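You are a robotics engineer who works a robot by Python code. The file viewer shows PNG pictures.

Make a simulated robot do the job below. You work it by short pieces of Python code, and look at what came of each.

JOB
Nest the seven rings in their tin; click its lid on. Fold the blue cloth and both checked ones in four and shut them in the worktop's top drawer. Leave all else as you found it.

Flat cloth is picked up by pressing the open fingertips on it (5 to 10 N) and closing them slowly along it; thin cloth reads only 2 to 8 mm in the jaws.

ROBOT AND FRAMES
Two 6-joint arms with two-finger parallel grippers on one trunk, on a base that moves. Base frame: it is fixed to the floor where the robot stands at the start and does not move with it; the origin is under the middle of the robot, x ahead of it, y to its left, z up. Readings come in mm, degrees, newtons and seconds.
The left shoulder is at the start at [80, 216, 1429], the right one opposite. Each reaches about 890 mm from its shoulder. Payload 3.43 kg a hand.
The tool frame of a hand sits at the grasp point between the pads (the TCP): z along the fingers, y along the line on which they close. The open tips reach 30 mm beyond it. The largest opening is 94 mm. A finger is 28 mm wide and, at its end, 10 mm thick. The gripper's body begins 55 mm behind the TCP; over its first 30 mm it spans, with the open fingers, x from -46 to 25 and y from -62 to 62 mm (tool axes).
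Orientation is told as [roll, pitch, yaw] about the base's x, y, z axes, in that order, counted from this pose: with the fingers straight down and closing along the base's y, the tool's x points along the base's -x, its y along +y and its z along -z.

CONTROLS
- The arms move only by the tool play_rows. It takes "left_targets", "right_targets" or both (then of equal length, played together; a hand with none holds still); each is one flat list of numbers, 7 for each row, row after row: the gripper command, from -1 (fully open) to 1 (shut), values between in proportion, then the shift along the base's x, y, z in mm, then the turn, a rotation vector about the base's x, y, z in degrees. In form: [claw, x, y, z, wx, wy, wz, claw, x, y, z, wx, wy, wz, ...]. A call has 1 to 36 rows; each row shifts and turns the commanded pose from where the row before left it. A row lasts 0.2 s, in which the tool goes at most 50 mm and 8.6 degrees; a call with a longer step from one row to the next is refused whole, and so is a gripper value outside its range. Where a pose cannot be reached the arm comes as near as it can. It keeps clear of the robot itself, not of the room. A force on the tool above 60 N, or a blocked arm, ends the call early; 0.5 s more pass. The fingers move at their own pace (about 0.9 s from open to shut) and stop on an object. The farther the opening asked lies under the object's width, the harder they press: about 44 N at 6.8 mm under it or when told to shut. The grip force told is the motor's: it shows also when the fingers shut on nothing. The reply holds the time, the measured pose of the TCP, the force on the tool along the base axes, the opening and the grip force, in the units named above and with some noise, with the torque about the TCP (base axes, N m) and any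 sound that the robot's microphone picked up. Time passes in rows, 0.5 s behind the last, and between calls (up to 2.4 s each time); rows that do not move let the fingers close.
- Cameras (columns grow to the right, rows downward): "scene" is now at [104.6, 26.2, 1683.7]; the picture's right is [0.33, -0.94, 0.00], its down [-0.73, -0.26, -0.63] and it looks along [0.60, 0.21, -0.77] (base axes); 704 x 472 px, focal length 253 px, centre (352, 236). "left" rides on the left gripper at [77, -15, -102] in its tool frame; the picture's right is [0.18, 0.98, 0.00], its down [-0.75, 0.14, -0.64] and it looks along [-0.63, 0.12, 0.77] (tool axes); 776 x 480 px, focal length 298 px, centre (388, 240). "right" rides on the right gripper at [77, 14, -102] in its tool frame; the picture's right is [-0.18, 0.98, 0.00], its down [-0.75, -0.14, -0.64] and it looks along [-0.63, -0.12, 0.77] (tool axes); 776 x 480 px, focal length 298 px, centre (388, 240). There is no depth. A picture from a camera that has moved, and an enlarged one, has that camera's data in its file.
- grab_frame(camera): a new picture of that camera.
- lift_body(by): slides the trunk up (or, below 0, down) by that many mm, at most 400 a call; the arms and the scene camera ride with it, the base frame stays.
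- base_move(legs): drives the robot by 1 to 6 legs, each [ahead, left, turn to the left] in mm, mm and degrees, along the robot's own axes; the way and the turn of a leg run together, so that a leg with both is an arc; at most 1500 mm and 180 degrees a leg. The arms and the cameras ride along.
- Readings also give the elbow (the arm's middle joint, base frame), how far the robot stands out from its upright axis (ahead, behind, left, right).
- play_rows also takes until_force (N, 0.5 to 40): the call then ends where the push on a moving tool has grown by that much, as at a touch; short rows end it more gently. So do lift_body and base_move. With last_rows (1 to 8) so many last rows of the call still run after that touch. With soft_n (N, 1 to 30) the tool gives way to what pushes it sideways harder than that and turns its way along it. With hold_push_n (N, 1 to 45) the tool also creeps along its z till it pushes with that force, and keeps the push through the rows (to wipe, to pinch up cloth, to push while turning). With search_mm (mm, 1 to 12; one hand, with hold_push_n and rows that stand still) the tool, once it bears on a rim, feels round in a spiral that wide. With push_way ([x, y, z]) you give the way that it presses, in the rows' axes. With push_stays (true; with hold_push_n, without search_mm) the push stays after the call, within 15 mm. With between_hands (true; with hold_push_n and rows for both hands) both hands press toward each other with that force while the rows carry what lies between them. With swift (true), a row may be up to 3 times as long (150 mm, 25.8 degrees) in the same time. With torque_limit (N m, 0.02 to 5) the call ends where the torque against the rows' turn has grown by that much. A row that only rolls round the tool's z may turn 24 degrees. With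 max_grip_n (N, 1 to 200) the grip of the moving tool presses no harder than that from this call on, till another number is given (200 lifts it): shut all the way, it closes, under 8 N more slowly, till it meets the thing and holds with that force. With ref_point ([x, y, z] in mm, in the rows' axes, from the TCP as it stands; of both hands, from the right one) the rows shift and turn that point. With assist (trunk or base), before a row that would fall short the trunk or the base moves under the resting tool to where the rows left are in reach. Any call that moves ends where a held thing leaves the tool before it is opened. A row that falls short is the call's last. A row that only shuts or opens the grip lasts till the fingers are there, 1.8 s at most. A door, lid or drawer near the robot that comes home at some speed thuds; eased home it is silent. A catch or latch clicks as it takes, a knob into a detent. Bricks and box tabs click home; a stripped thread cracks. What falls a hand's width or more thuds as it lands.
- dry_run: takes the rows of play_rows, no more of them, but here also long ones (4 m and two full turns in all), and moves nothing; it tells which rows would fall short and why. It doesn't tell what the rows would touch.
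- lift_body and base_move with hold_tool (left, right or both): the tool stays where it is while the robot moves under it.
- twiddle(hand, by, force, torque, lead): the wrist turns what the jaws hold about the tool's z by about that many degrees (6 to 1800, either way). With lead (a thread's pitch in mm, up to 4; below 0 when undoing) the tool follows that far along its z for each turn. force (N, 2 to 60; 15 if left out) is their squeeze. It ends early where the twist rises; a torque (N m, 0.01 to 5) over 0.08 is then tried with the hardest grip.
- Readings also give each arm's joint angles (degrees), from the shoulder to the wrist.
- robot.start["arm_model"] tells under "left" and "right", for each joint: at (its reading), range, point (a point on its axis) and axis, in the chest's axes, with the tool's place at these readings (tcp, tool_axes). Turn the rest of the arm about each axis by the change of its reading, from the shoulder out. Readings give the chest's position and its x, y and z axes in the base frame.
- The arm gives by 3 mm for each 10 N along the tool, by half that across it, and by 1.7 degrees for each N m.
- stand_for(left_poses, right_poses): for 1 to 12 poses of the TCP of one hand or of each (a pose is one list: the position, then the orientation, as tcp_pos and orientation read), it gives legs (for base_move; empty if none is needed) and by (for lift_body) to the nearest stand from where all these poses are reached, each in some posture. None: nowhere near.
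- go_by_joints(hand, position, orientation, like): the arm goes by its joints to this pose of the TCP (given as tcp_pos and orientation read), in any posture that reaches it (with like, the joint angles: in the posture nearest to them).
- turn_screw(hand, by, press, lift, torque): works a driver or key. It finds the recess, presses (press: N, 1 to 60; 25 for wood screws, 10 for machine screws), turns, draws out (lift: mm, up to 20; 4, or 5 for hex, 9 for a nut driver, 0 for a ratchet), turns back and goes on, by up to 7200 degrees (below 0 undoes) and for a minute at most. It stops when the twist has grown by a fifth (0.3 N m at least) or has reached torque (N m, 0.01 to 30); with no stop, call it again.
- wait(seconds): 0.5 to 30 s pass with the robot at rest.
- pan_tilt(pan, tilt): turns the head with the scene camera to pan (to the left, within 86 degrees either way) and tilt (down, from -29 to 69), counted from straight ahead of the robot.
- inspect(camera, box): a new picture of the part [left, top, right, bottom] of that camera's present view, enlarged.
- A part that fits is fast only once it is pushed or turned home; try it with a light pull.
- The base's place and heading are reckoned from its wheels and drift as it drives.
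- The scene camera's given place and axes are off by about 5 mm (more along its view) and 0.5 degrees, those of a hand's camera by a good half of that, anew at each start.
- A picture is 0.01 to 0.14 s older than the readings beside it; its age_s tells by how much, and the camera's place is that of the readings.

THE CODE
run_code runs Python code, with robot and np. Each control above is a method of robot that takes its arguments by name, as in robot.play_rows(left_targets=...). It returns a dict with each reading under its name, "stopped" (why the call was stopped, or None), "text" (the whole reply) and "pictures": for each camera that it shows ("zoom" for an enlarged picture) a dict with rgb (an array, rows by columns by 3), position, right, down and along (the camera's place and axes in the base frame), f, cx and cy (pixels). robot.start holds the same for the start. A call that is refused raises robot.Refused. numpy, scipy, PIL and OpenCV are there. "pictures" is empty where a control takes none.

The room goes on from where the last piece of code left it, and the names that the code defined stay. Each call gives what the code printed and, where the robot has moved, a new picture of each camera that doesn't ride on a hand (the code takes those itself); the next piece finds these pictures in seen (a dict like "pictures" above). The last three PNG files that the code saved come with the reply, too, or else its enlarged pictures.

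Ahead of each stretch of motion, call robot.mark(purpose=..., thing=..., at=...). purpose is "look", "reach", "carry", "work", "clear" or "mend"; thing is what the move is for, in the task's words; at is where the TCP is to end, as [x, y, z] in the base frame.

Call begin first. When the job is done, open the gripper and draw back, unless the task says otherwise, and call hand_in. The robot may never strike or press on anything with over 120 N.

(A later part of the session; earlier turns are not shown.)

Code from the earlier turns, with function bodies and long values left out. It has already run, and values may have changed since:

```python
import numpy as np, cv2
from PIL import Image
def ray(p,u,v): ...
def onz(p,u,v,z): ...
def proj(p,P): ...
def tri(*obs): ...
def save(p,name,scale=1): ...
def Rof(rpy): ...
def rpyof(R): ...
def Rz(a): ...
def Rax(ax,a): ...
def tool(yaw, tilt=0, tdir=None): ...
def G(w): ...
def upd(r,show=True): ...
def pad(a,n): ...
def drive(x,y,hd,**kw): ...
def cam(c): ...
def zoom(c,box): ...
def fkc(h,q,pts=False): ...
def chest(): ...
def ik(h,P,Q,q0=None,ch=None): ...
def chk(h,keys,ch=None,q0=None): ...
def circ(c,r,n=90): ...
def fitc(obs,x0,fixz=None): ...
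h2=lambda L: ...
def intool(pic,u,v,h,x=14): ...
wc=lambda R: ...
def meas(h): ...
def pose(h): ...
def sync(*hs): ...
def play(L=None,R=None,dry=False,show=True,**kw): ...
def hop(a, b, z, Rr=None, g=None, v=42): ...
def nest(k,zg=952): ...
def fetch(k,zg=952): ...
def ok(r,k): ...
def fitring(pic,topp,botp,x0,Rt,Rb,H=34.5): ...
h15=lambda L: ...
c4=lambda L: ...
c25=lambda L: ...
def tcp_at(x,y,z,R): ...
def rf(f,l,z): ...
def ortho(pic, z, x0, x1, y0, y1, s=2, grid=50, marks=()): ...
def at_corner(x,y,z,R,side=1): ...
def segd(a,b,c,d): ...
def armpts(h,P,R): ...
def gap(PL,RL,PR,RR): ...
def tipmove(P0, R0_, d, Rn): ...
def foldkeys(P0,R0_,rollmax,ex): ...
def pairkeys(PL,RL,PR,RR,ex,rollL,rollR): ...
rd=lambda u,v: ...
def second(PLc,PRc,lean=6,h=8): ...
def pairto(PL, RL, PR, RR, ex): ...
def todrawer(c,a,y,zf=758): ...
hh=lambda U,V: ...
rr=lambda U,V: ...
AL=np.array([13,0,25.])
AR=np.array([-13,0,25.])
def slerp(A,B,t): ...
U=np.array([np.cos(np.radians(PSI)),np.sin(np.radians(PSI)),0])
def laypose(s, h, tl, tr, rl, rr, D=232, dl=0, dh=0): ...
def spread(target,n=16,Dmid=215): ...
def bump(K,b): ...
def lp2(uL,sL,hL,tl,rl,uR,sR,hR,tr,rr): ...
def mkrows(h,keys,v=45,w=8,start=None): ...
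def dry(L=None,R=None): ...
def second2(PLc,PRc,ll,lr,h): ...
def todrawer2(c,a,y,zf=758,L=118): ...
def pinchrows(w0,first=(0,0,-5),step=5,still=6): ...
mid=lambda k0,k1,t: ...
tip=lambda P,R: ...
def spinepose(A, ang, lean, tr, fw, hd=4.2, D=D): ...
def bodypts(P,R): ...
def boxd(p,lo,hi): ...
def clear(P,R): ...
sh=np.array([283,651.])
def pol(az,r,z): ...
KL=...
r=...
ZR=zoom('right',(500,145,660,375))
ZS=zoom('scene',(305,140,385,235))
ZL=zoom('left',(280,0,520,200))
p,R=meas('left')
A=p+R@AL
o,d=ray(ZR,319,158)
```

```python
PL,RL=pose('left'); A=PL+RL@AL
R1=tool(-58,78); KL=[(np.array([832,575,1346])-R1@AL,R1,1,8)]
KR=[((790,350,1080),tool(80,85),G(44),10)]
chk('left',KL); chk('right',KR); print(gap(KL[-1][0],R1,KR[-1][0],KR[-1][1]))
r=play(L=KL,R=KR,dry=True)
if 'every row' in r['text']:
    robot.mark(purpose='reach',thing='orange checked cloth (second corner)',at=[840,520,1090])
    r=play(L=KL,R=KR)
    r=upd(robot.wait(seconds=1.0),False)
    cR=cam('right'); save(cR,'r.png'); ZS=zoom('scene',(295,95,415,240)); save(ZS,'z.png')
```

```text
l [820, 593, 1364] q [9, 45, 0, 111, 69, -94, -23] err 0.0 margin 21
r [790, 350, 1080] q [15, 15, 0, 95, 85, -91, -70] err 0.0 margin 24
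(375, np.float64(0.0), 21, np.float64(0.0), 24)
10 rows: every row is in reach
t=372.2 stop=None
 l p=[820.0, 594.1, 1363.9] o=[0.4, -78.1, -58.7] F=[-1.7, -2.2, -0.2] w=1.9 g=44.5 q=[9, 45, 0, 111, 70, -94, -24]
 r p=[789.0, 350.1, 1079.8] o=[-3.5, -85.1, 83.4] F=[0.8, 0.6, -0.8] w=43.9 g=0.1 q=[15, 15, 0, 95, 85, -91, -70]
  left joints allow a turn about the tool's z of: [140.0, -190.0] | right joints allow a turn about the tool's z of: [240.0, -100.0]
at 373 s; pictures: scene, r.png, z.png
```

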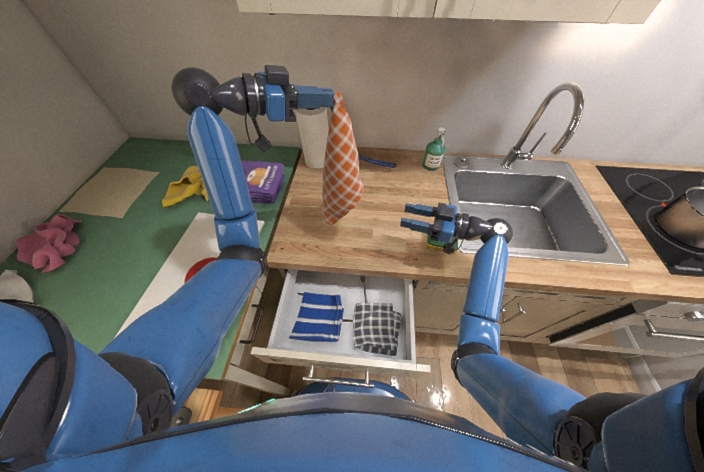

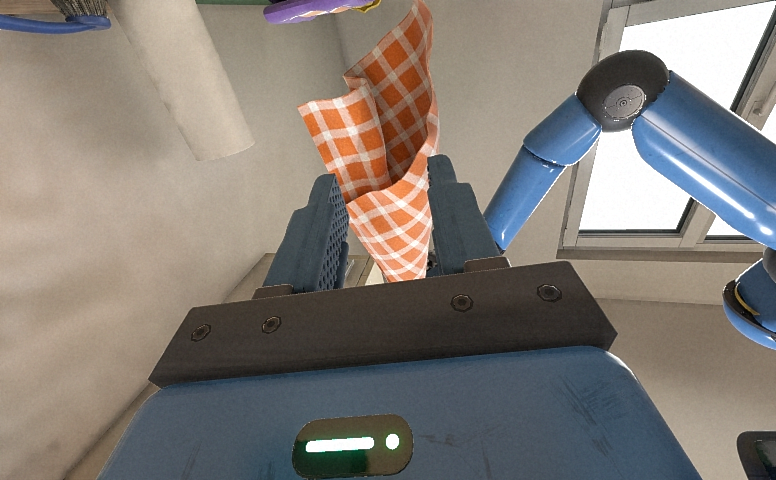

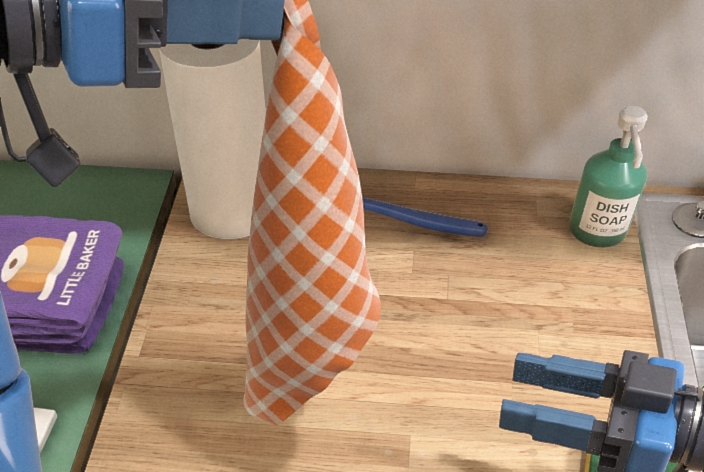

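```python
ZR=zoom('right',(270,0,470,290)); Image.fromarray(cv2.resize(ZR['rgb'][::-1,::-1],None,fx=1.6,fy=1.6,interpolation=cv2.INTER_CUBIC)).save('r.png'); ZR2=zoom('right',(280,60,450,230)); save(ZR2,'r2.png')
ZS2=zoom('scene',(315,80,365,130)); save(ZS2,'z.png')
```

```text
at 373 s; pictures: r.png, r2.png, z.png
```

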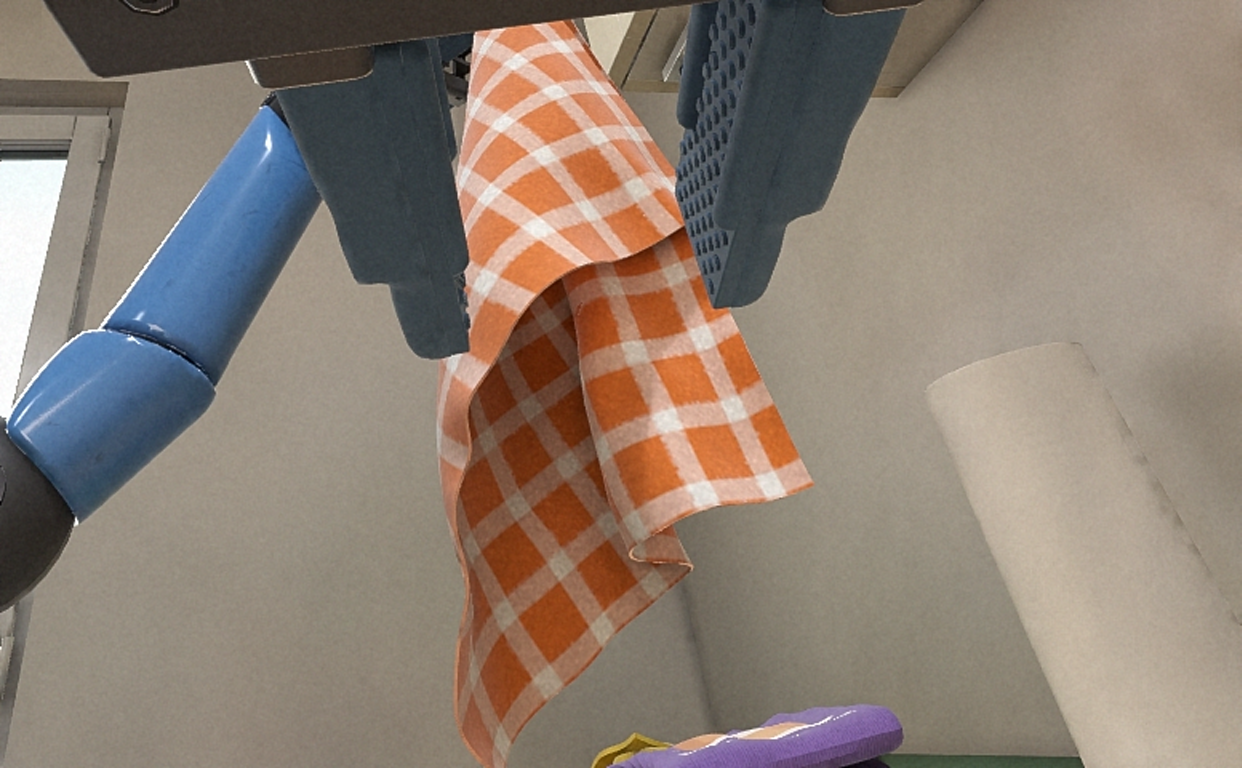

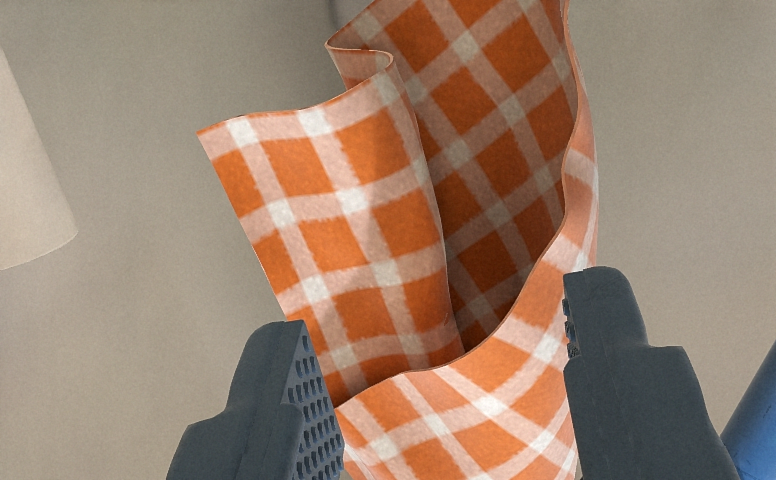

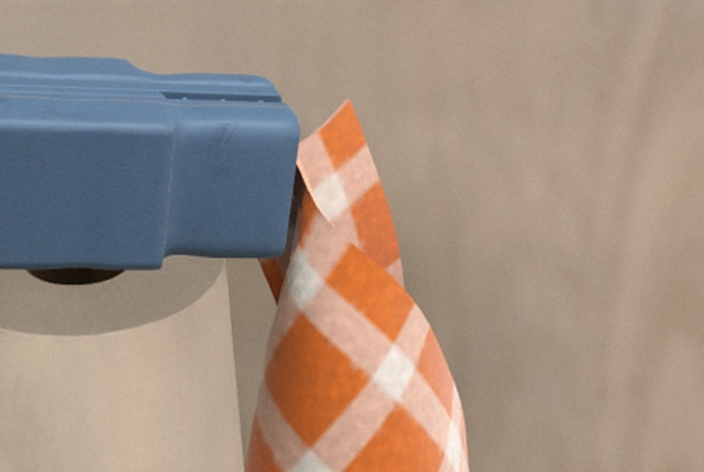

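```python
p,R=meas('left'); A1=p+R@AL; A0=np.array([832.1,569.3,1346.2]); print(A1)
Q=Rz(-42.6)
# the earlier right-hand ray, carried along with the cloth
o0=np.array([807,464,1049.]); d0=np.array([917,580,1049.])-o0; d0/=np.linalg.norm(d0); o0=A1+Q@(o0-A0); d0=Q@d0
o1,d1=ray(ZR2,197,133)
t=np.linalg.lstsq(np.c_[d0,-d1],o1-o0,rcond=None)[0]; print(o0+d0*t[0],o1+d1*t[1])
for tt in range(260,400,20): X=o1+d1*tt; print(tt,np.round(X),round(np.linalg.norm(X-A1)),np.round(proj(ZS,X)))
for nm,uv in dict(s1=(240,130),s2=(315,122),s3=(383,88),u1=(280,213),u2=(352,199),v1=(315,290),v2=(385,275),w1=(345,355)).items():
    print(nm,np.round(ray(ZR2,*uv)[1],3))
```

```text
[ 831.56502206  575.47929959 1345.92440419]
[ 907.03291184  526.28153384 1048.72440419] [ 907.08381085  525.53888761 1053.45501936]
260 [ 879.  474. 1046.] 321 [405. 326.]
280 [ 888.  491. 1048.] 315 [388. 314.]
300 [ 898.  508. 1051.] 310 [372. 303.]
320 [ 907.  526. 1054.] 306 [355. 293.]
340 [ 917.  543. 1056.] 304 [339. 282.]
360 [ 926.  561. 1059.] 303 [323. 271.]
380 [ 935.  578. 1061.] 303 [307. 261.]
s1 [0.432 0.891 0.139]
s2 [0.359 0.922 0.148]
s3 [0.285 0.949 0.131]
u1 [0.411 0.883 0.226]
u2 [0.336 0.913 0.23 ]
v1 [0.388 0.867 0.311]
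v2 [0.313 0.897 0.313]
w1 [0.366 0.848 0.385]
at 373 s; pictures: none, as the robot has not moved
```

```python
A2=np.array([770,590,1390.]); R2=tool(-73,80)
K1=A2+Rz(-14.3)@(np.array([907,526,1051.])-A1); print(K1)
Rg=tool(114,103)
KL=[(A2-R2@AL,R2,1,8)]
pre=K1+[0,0,14]-Rg[:,2]*85
KR=[(pre,Rg,G(46),8)]
chk('left',KL); chk('right',KR+[(K1+[0,0,14],Rg)]); print(gap(KL[-1][0],R2,K1,Rg),pre)
r=play(L=KL,R=KR,dry=True)
if 'every row' in r['text']:
    r=play(L=KL,R=KR)
    r=upd(robot.wait(seconds=1.0),False)
    cR=cam('right'); save(cR,'r.png'); ZS=zoom('scene',(300,150,420,250)); save(ZS,'z.png'); save(cam('left'),'l.png')
```

```text
[ 830.87634218  523.42141524 1095.07559581]
l [763, 611, 1407] q [15, 50, 0, 109, 89, -100, -21] err 0.0 margin 15
r [865, 448, 1090] q [2, 57, 0, 13, 95, -110, -107] err 13.6 margin 5
r [831, 523, 1109] q [-6, 62, 0, 2, 97, -108, -113] err 4.3 margin 0
(331, np.float64(0.0), 15, np.float64(0.0), 10) [ 864.56286296  447.76025076 1089.9547562 ]
8 rows: right hand would fall short: row 8 (row 8: the arm is stretched; short by 12.0 mm and 4.0 degrees; the last pose is in reach with the trunk moved by -50.0 mm; with assist the robot looks for a place from which the rows are in reach)
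at 373 s; pictures: scene
```

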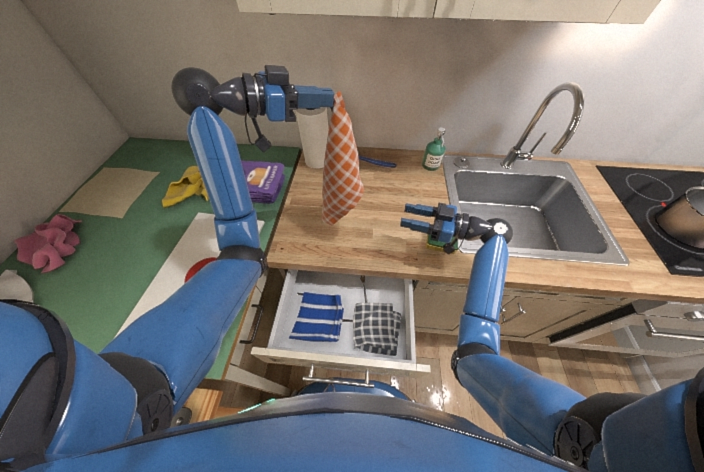

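```python
A2=np.array([715,575,1420.]); R2=tool(-76,82)
K1=A2+Rz(-17.3)@(np.array([907,526,1051.])-A1); print(K1)
Rg=tool(112,101)
KL=[(A2-R2@AL,R2,1,8)]
pre=K1+[0,0,14]-Rg[:,2]*85
KR=[(pre,Rg,G(46),8)]
chk('left',KL); chk('right',KR+[(K1+[0,0,14],Rg)]); print(gap(KL[-1][0],R2,K1,Rg),pre)
r=play(L=KL,R=KR,dry=True)
if 'every row' in r['text']:
    r=play(L=KL,R=KR)
    r=upd(robot.wait(seconds=1.0),False)
    cR=cam('right'); save(cR,'r.png'); ZS=zoom('scene',(300,150,420,250)); save(ZS,'z.png'); save(cam('left'),'l.png')
```

```text
[ 772.30845937  505.32663729 1125.07559581]
l [709, 597, 1436] q [15, 50, 0, 118, 95, -99, -12] err 0.0 margin 16
r [804, 428, 1123] q [3, 35, 0, 60, 104, -109, -80] err 0.0 margin 6
r [772, 505, 1139] q [-5, 31, 0, 71, 103, -99, -76] err 0.0 margin 16
(329, np.float64(0.0), 16, np.float64(0.0), 15) [ 803.56500066  427.96398286 1122.85683121]
8 rows: every row is in reach
t=375.3 stop=None
 l p=[708.9, 597.6, 1436.8] o=[0.4, -81.8, -76.7] F=[0.1, -3.2, -1.8] w=1.9 g=44.3 q=[15, 50, 0, 118, 95, -99, -12]
 r p=[802.1, 428.1, 1122.5] o=[-179.0, -78.8, -69.3] F=[1.0, 2.0, -2.1] w=46.8 g=0.1 q=[3, 35, 0, 61, 104, -108, -80]
  left joints allow a turn about the tool's z of: [160.0, -180.0] | right joints allow a turn about the tool's z of: [250.0, -90.0]
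at 377 s; pictures: scene, r.png, z.png, l.png
```

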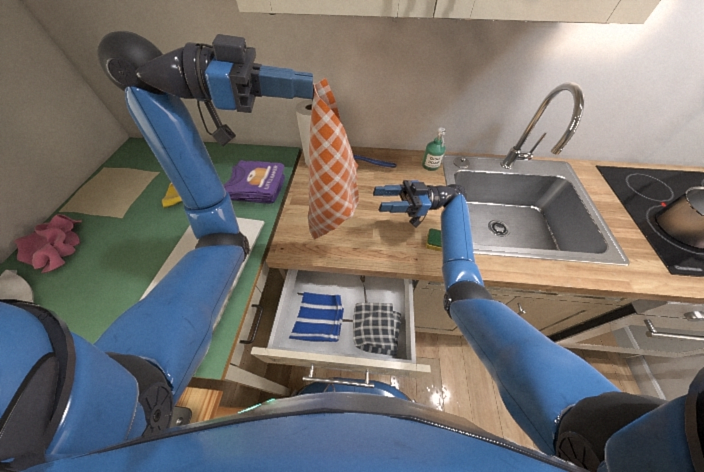

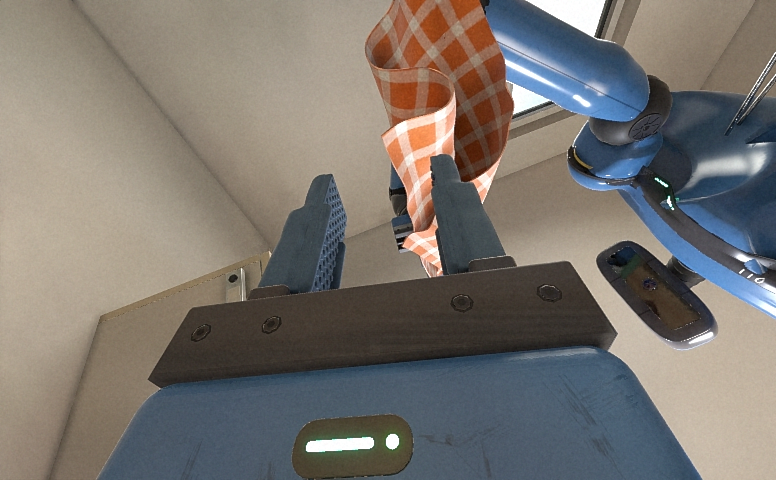

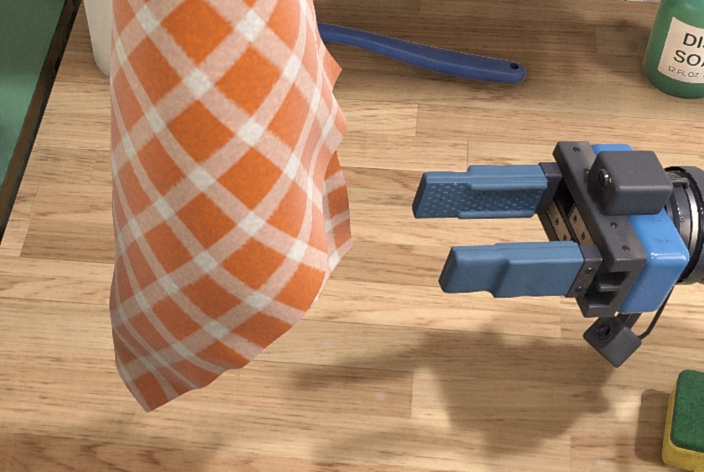

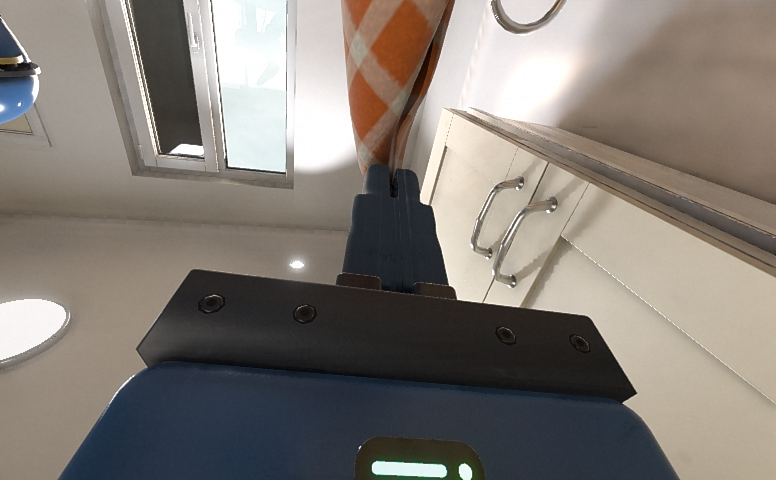

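```python
ZR=zoom('right',(340,50,500,190)); save(ZR,'r.png'); ZS=zoom('scene',(335,155,385,220)); save(ZS,'z.png')
```

```text
at 380 s; pictures: r.png, z.png
```

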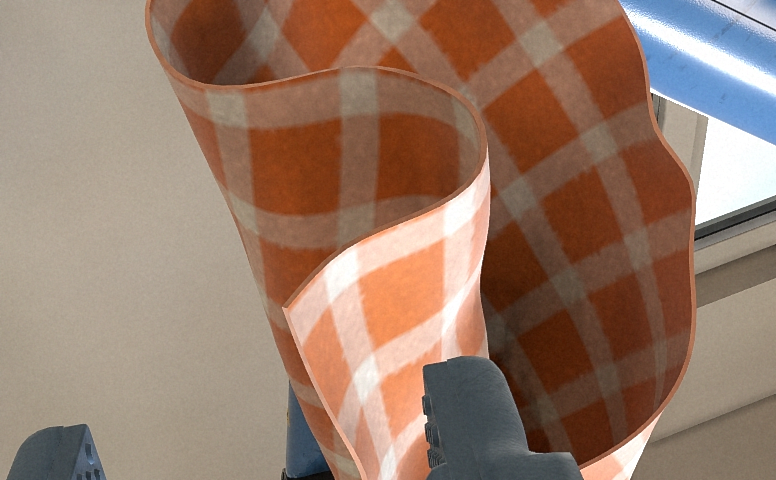

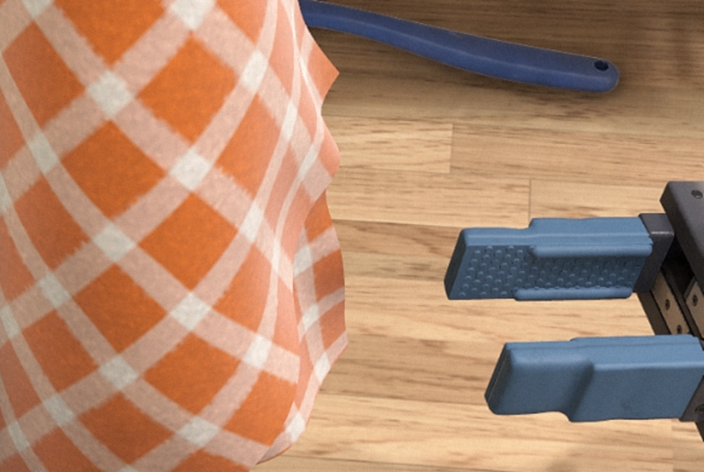

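```python
K1,e=tri((ZR,284,307),(ZS,346,343)); print(K1,e)
K2,e=tri((cR,403,245),(ZS,339,74)); print('K2',K2,e)
p,R=meas('left'); A=p+R@AL; print(A,np.linalg.norm(K1-A),np.linalg.norm(K2-A))
def onray(pic,uv,X,dist):
    o,d=ray(pic,*uv); b=d@(X-o); c=np.linalg.norm(X-o)**2-dist**2; s=np.sqrt(max(b*b-c,0)); return o+d*(b-s),o+d*(b+s),b*b-c
prev=K1
for uv,dist in (((335,255),14),((460,190),30),((465,105),30),((358,68),30)):
    a_,b_,disc=onray(ZR,uv,prev,dist); print(np.round(a_),np.round(b_),round(disc)); prev=b_
print('up edge',onray(ZR,(345,430),K1,45))
print('s1',tri((ZR,335,255),(ZS,325,372)))
```

```text
[ 770.93173966  497.59585658 1127.79491493] [array([  5.3, -10.3]), array([ 1.8, -5.3])]
K2 [ 777.39602793  503.99377202 1238.90331453] [array([0. , 0.1]), array([-0.1,  0.2])]
[ 714.5320196   575.46360231 1419.96723453] 307.58572559875074 204.55797054113367
[ 765.  489. 1119.] [ 759.  504. 1128.] 87
[ 745.  483. 1112.] [ 729.  511. 1129.] 319
[ 737.  494. 1105.] [ 713.  536. 1127.] 698
[ 738.  532. 1111.] [ 724.  564. 1125.] 364
up edge (array([ 780.66828916,  453.91929268, 1123.04545495]), array([ 760.77239147,  508.46300751, 1170.26481809]), np.float64(1400.1329570364542))
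s1 (array([ 757.75642438,  503.35096247, 1125.90878081]), [array([ 5.6, -9.6]), array([ 1.3, -5.2])])
at 380 s; pictures: none, as the robot has not moved
```

```python
Rg=tool(126,97); Gp=np.array([755.5,506,1143]); Pg=Gp-18*Rg[:,2]
KR=[(Pg-42*tool(120,99)[:,2],tool(120,99),G(50),2),(Pg,Rg,G(50),3)]
chk('right',KR)
r=play(R=KR,dry=True)
if 'every row' in r['text']:
    robot.mark(purpose='reach',thing='orange checked cloth (second corner)',at=Pg.tolist())
    r=play(R=KR)
    cR=cam('right'); save(cR,'r.png'); ZS=zoom('scene',(320,150,400,230)); save(ZS,'z.png')
```

```text
r [787, 456, 1134] q [-1, 38, 0, 59, 103, -113, -79] err 0.0 margin 2
r [766, 492, 1141] q [-5, 39, 0, 60, 102, -114, -77] err 0.0 margin 1
5 rows: every row is in reach
t=381.1 stop=None
 l p=[709.0, 598.4, 1436.4] o=[0.3, -81.8, -76.6] F=[-0.5, -3.6, -0.6] w=1.9 g=44.0 q=[15, 50, 0, 118, 95, -99, -12]
 r p=[764.9, 491.9, 1140.6] o=[-178.6, -83.1, -55.6] F=[1.2, 1.4, -2.9] w=49.8 g=0.1 q=[-5, 38, 0, 61, 102, -114, -77]
  right joints allow a turn about the tool's z of: [240.0, -90.0]
at 382 s; pictures: scene, r.png, z.png
```

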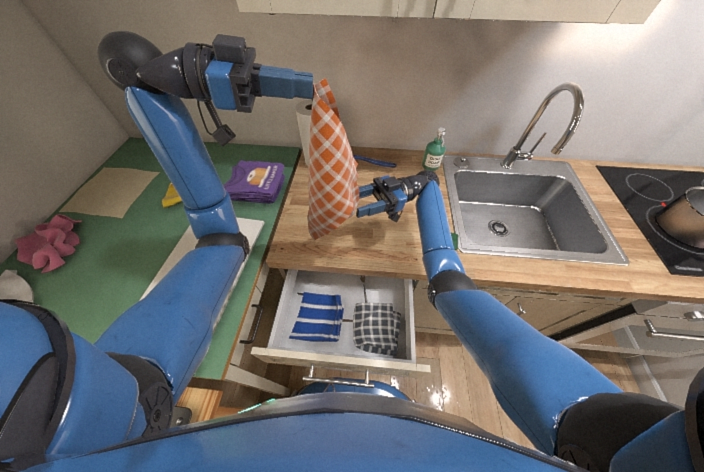

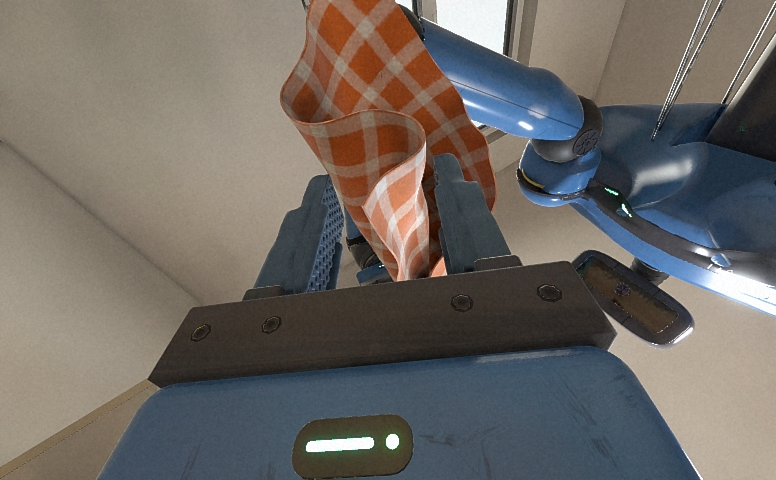

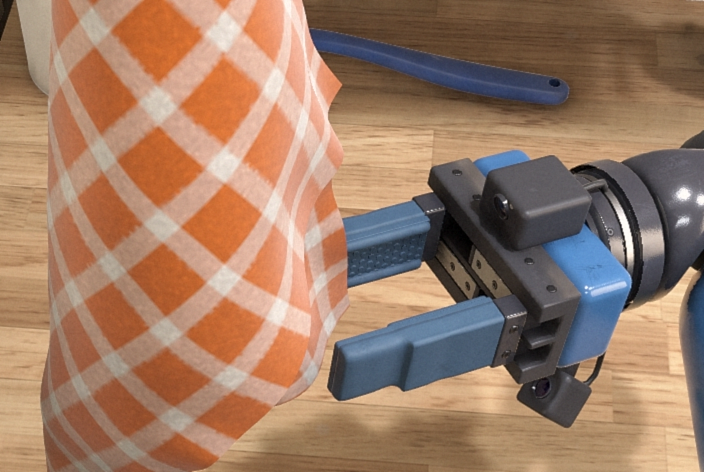

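```python
X,e=tri((cR,363,206),(ZS,348,298)); p,R=meas('right'); print(X,e,R.T@(X-p))
PR,RR=pose('right')
r=play(R=[(PR,RR,G(35),1),(PR,RR,G(20),1),(PR,RR,1,3)])
ZR=zoom('right',(280,70,490,270)); save(ZR,'r.png'); ZS=zoom('scene',(320,150,400,230)); save(ZS,'z.png')
```

```text
[ 771.41919255  498.23698853 1129.33773487] [array([-0.9,  2.8]), array([-1. ,  2.5])] [11.36638062 -8.96102073 -0.0375496 ]
t=383.7 stop=None
 l p=[709.1, 597.7, 1436.5] o=[0.4, -81.8, -76.6] F=[-0.6, -3.2, -0.7] w=1.9 g=44.3 q=[15, 50, 0, 118, 95, -99, -12]
 r p=[765.6, 491.2, 1141.0] o=[-179.1, -83.0, -55.2] F=[1.0, 2.6, -2.6] w=6.0 g=29.7 q=[-5, 38, 0, 61, 102, -114, -77]
  right joints allow a turn about the tool's z of: [240.0, -90.0]
at 384 s; pictures: scene, r.png, z.png
```

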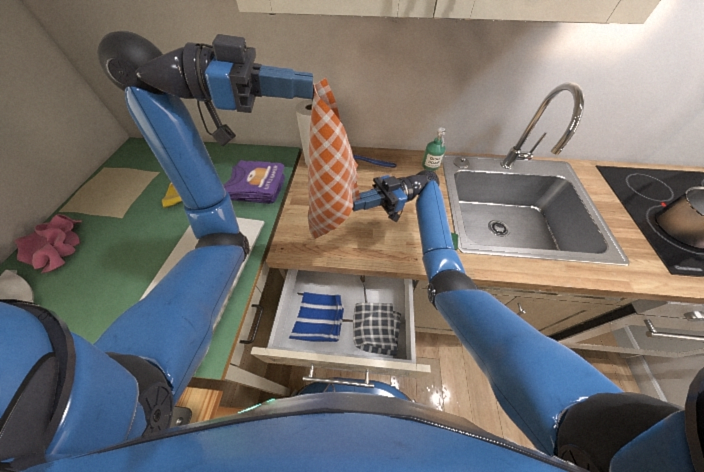

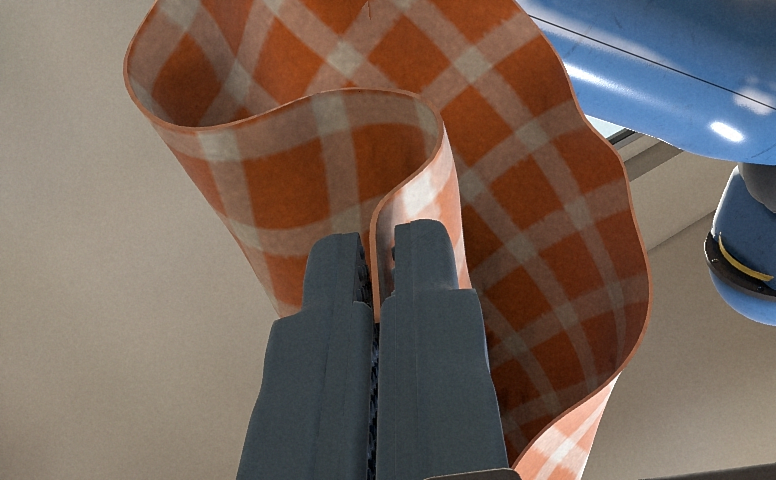

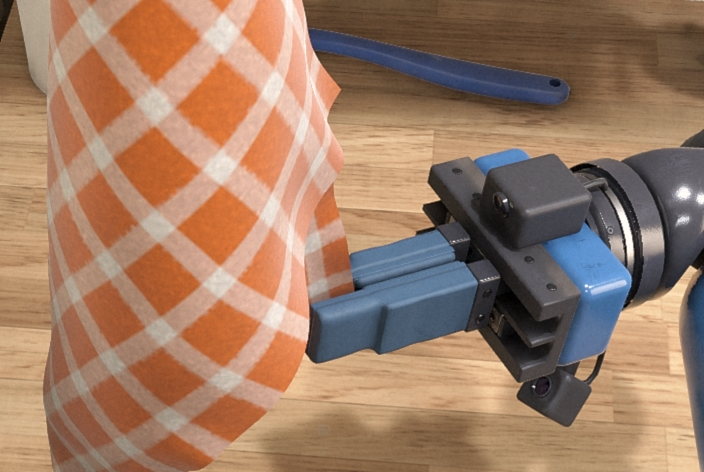

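```python
sync(); PL,RL=pose('left'); PR,RR=pose('right'); print(np.linalg.norm(PL+RL@AL-PR-RR@AR))
D=272
PA=laypose(-90,275,42,52,-25,5,D,0,-12)
KL,KR=spread(PA,19,Dmid=250); KL=bump(KL,20); KR=bump(KR,25)
print([gap(a_[0],a_[1],b_[0],b_[1])[0] for a_,b_ in zip(KL[::3],KR[::3])])
LAY=[(laypose(-73,248,38,48,-23,5,D,0,-12),1),(laypose(-45,226,36,45,-22,5,D,0,-12),1),(laypose(22,170,31,38,-16,5,D,0,-12),3),(laypose(78,116,28,30,-10,5,D,0,-12),3)]
KL2=[(*l,None,n) for (l,r_),n in LAY]; KR2=[(*r_,None,n) for (l,r_),n in LAY]
chk('left',KL[3::4]+KL[-1:]+KL2); chk('right',KR[3::4]+KR[-1:]+KR2)
r=play(L=KL+KL2,R=KR+KR2,dry=True)
```

```text
273.7039374644891
[316, 306, 295, 287, 279, 244, 214]
l [756, 594, 1421] q [12, 48, 0, 121, 76, -97, -2] err 0.0 margin 18
l [830, 590, 1378] q [3, 44, 0, 121, 44, -94, 10] err 0.0 margin 21
l [912, 575, 1306] q [-9, 43, 0, 110, 8, -88, 26] err 0.0 margin 27
l [974, 551, 1237] q [-18, 49, 0, 88, -17, -84, 49] err 0.0 margin 31
l [1005, 536, 1199] q [-21, 56, 0, 68, -26, -83, 64] err 0.0 margin 32
l [994, 549, 1173] q [-20, 53, 0, 70, -22, -85, 62] err 0.0 margin 30
l [976, 569, 1151] q [-18, 49, 0, 76, -20, -88, 59] err 0.0 margin 27
l [932, 616, 1096] q [-13, 41, 0, 84, -16, -93, 52] err 0.0 margin 22
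l [895, 655, 1043] q [-10, 34, 0, 87, -15, -96, 47] err 0.0 margin 19
r [773, 453, 1151] q [1, 32, 0, 78, 97, -107, -64] err 0.0 margin 8
r [775, 399, 1165] q [8, 26, 0, 98, 87, -103, -47] err 0.0 margin 12
r [778, 354, 1187] q [13, 24, 0, 115, 71, -103, -31] err 0.0 margin 12
r [793, 330, 1196] q [11, 26, 0, 123, 53, -106, -20] err 0.0 margin 9
r [806, 320, 1191] q [9, 26, 0, 125, 41, -108, -18] err 0.0 margin 7
r [795, 332, 1166] q [6, 24, 0, 125, 38, -109, -18] err 0.0 margin 6
r [775, 352, 1145] q [2, 21, 0, 128, 34, -110, -17] err 0.0 margin 5
r [729, 401, 1093] q [-8, 13, 0, 130, 24, -110, -15] err 0.0 margin 5
r [691, 441, 1042] q [-18, 9, 0, 128, 16, -109, -11] err 0.0 margin 6
27 rows: every row is in reach
at 384 s; pictures: scene
```

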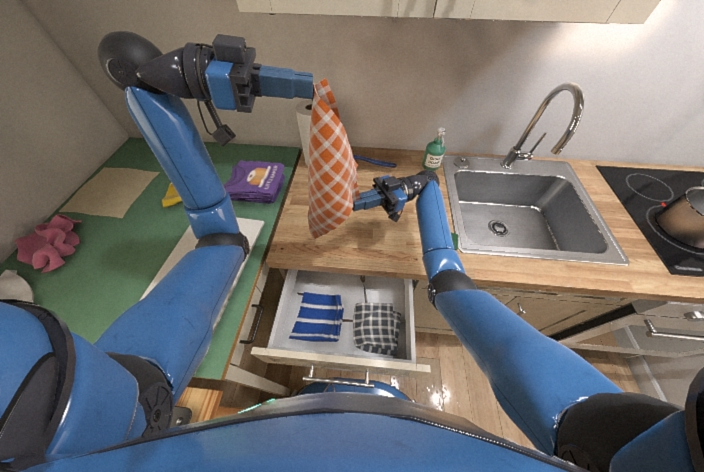

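```python
SCEN=np.array([865,507,911.])
PA=laypose(-90,275,42,52,-25,5,D,0,-12)
KL,KR=spread(PA,19,Dmid=250); KL=bump(KL,20); KR=bump(KR,25)
KL=[(PL,RL,1,1)]+KL; KR=[(PR,RR,1,1)]+KR
robot.mark(purpose='work',thing='orange checked cloth (spread it)',at=PA[0][0].tolist())
r=play(L=KL,R=KR)
ZS=zoom('scene',(310,110,490,270)); save(ZS,'z.png'); cL=cam('left'); cR=cam('right'); save(cL,'l.png'); save(cR,'r.png')
```

```text
t=388.3 stop=None
 l p=[1010.5, 541.6, 1198.6] o=[-32.4, -37.5, 65.9] F=[-5.2, 0.9, 2.0] w=1.9 g=43.8 q=[-21, 56, 0, 67, -26, -82, 64]
 r p=[812.9, 327.8, 1191.3] o=[8.2, -51.8, 38.3] F=[0.8, 1.3, -0.6] w=1.9 g=44.4 q=[8, 27, 0, 124, 40, -107, -17]
  left joints allow a turn about the tool's z of: [230.0, -100.0] | right joints allow a turn about the tool's z of: [190.0, -150.0]
at 389 s; pictures: scene, z.png, l.png, r.png
```

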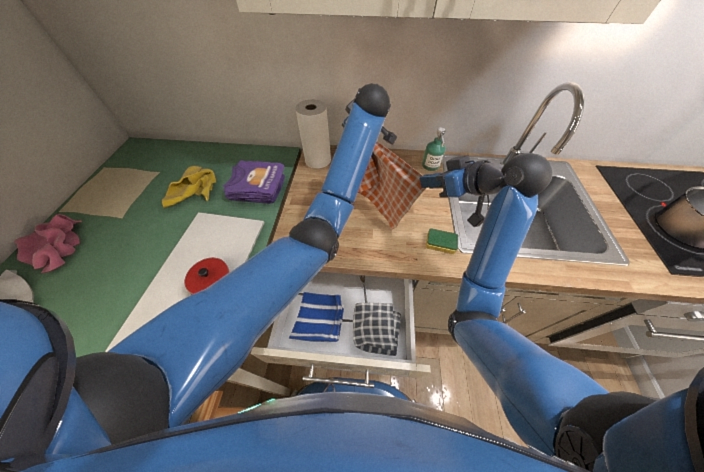

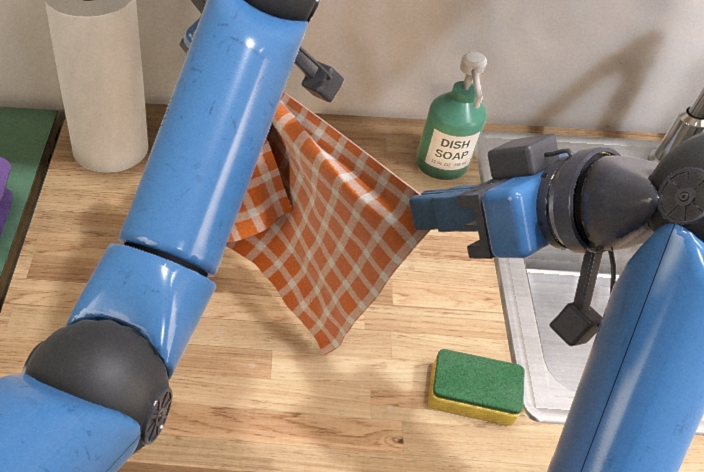

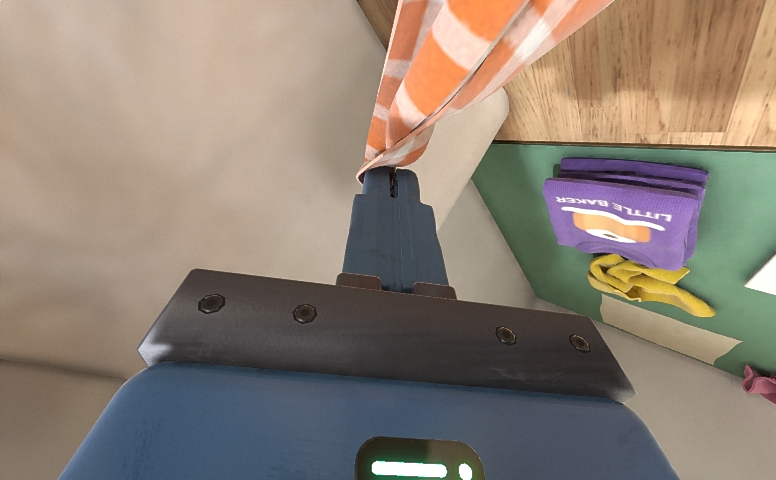

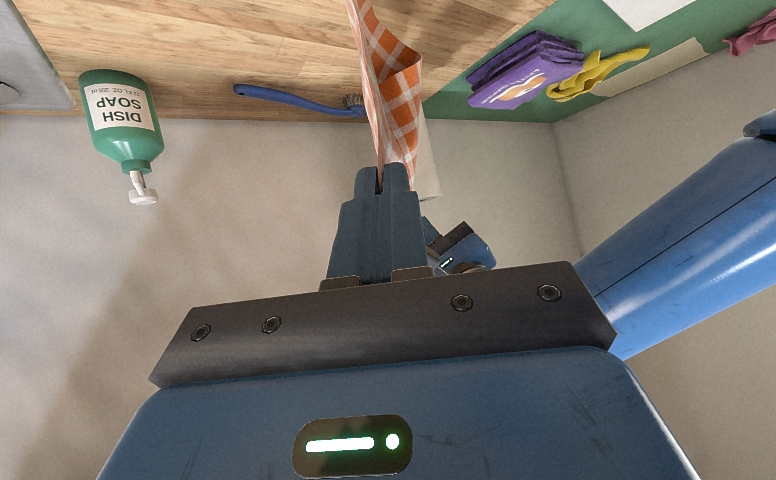

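```python
ZL=zoom('left',(320,0,640,220)); save(ZL,'l.png'); ZR=zoom('right',(300,0,500,230)); Image.fromarray(ZR['rgb'][::-1,::-1].copy()).save('r.png'); ZS=zoom('scene',(345,135,435,232)); save(ZS,'z.png')
```

```text
at 391 s; pictures: l.png, r.png, z.png
```

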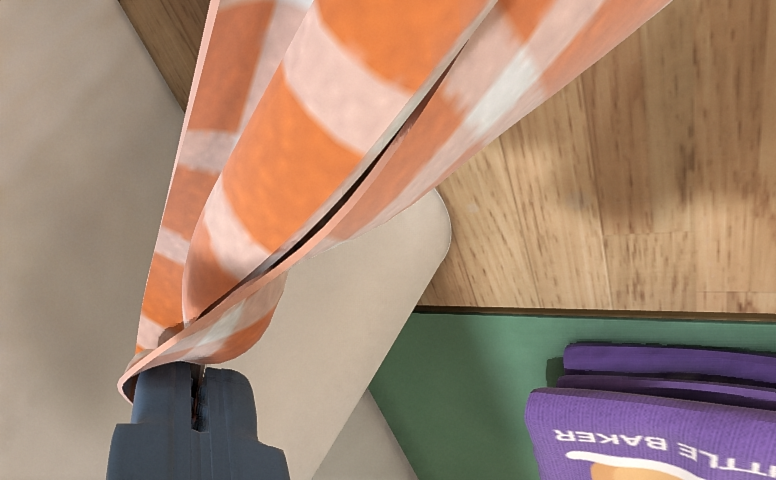

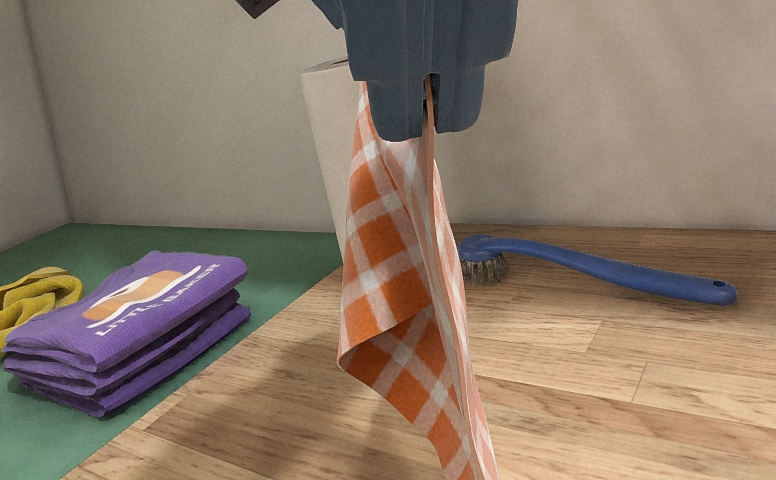

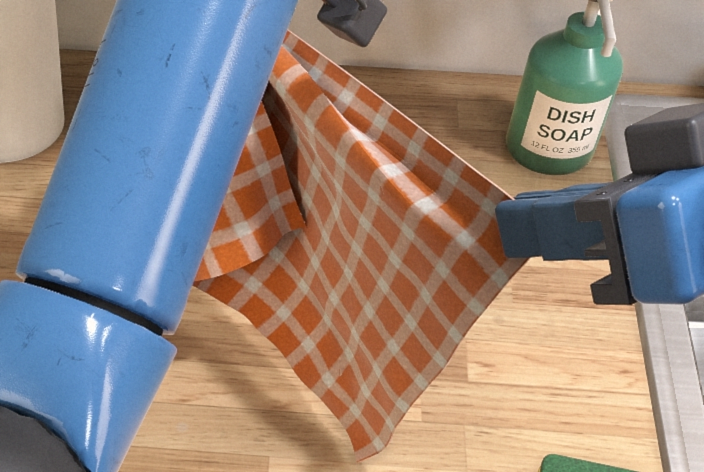

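```python
PL,RL=pose('left'); PR,RR=pose('right')
z=RL[:,2]; n=10
rowsL=np.array([[1,0,0,0,0,0,0]]+[[1,0,0,0,*(z*22.0)]]*n,float)
rowsR=np.array([[1,*(U*14),0,0,0]]+[[1,0,0,0,0,0,0]]*n,float)
r=play(L=rowsL,R=rowsR,dry=True)
if 'every row' in r['text']:
    robot.mark(purpose='mend',thing='orange checked cloth (untwist its corner)',at=PL.tolist())
    r=play(L=rowsL,R=rowsR)
    r=upd(robot.wait(seconds=0.6),False)
    cL=cam('left'); save(cL,'l.png'); ZR=zoom('right',(300,0,500,280)); Image.fromarray(ZR['rgb'][::-1,::-1].copy()).save('r.png'); ZS=zoom('scene',(335,115,455,232)); save(ZS,'z.png')
```

```text
11 rows: every row is in reach
t=393.2 stop=None
 l p=[1007.4, 535.9, 1198.4] o=[-5.4, 46.4, -167.1] F=[-12.3, -11.7, -0.1] w=1.9 g=44.6 q=[-21, 57, 0, 67, -26, -84, -155]
 r p=[825.5, 342.3, 1190.8] o=[8.6, -52.6, 38.2] F=[12.6, 14.8, 0.9] w=1.9 g=44.0 q=[6, 28, 0, 121, 39, -104, -18]
  left joints allow a turn about the tool's z of: [10.0, -320.0] | right joints allow a turn about the tool's z of: [190.0, -150.0]
at 395 s; pictures: scene, l.png, r.png, z.png
```

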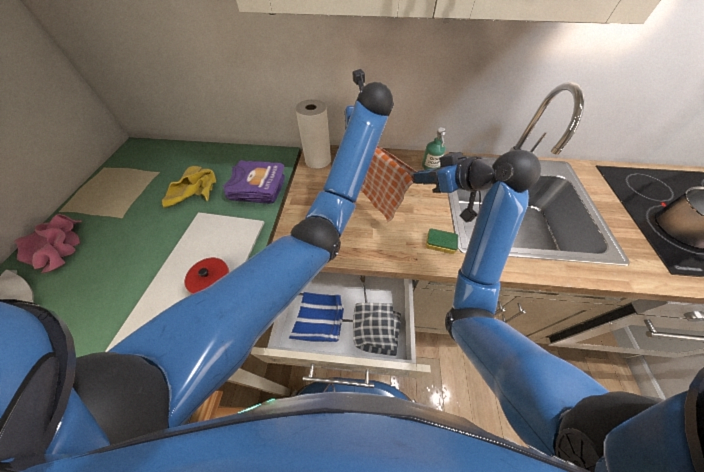

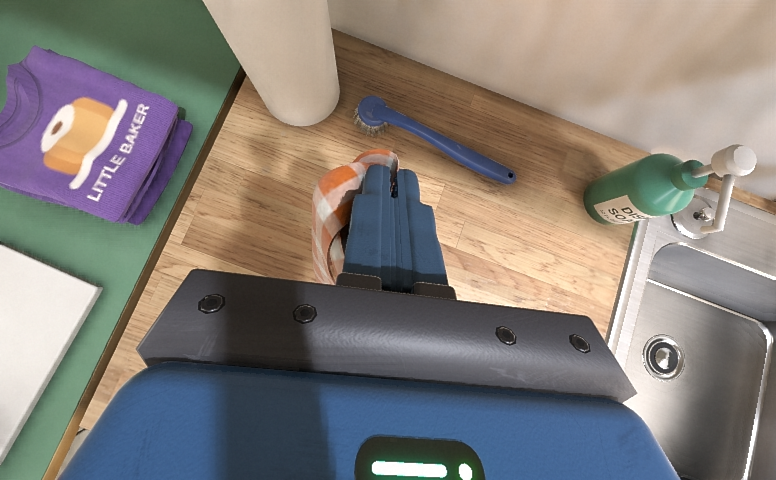

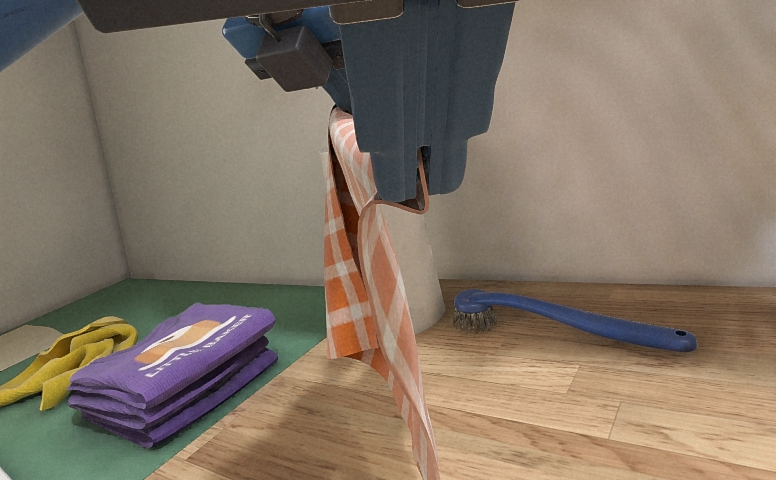

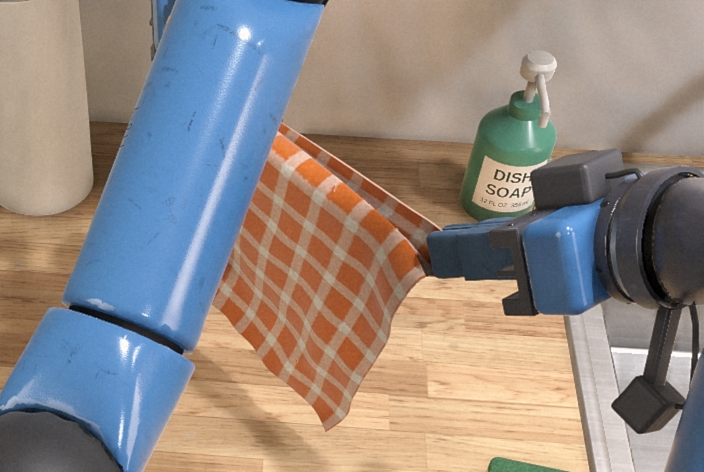

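```python
PR,RR=pose('right')
r=play(R=[(PR+U*17,RR,1,2)])
cL=cam('left'); save(zoom('left',(270,110,470,300)),'l.png'); ZR=zoom('right',(320,30,480,260)); Image.fromarray(ZR['rgb'][::-1,::-1].copy()).save('r.png'); ZS=zoom('scene',(335,115,455,232)); save(ZS,'z.png')
```

```text
t=396.4 stop=None
 l p=[1010.6, 540.9, 1198.1] o=[-6.0, 46.9, -167.8] F=[-5.3, -4.4, 0.4] w=1.9 g=43.8 q=[-21, 57, 0, 66, -26, -83, -156]
 r p=[835.6, 351.6, 1190.4] o=[8.4, -52.0, 38.3] F=[3.2, 5.9, 0.0] w=1.9 g=44.2 q=[4, 29, 0, 119, 38, -104, -18]
  right joints allow a turn about the tool's z of: [190.0, -150.0]
at 397 s; pictures: scene, l.png, r.png, z.png
```

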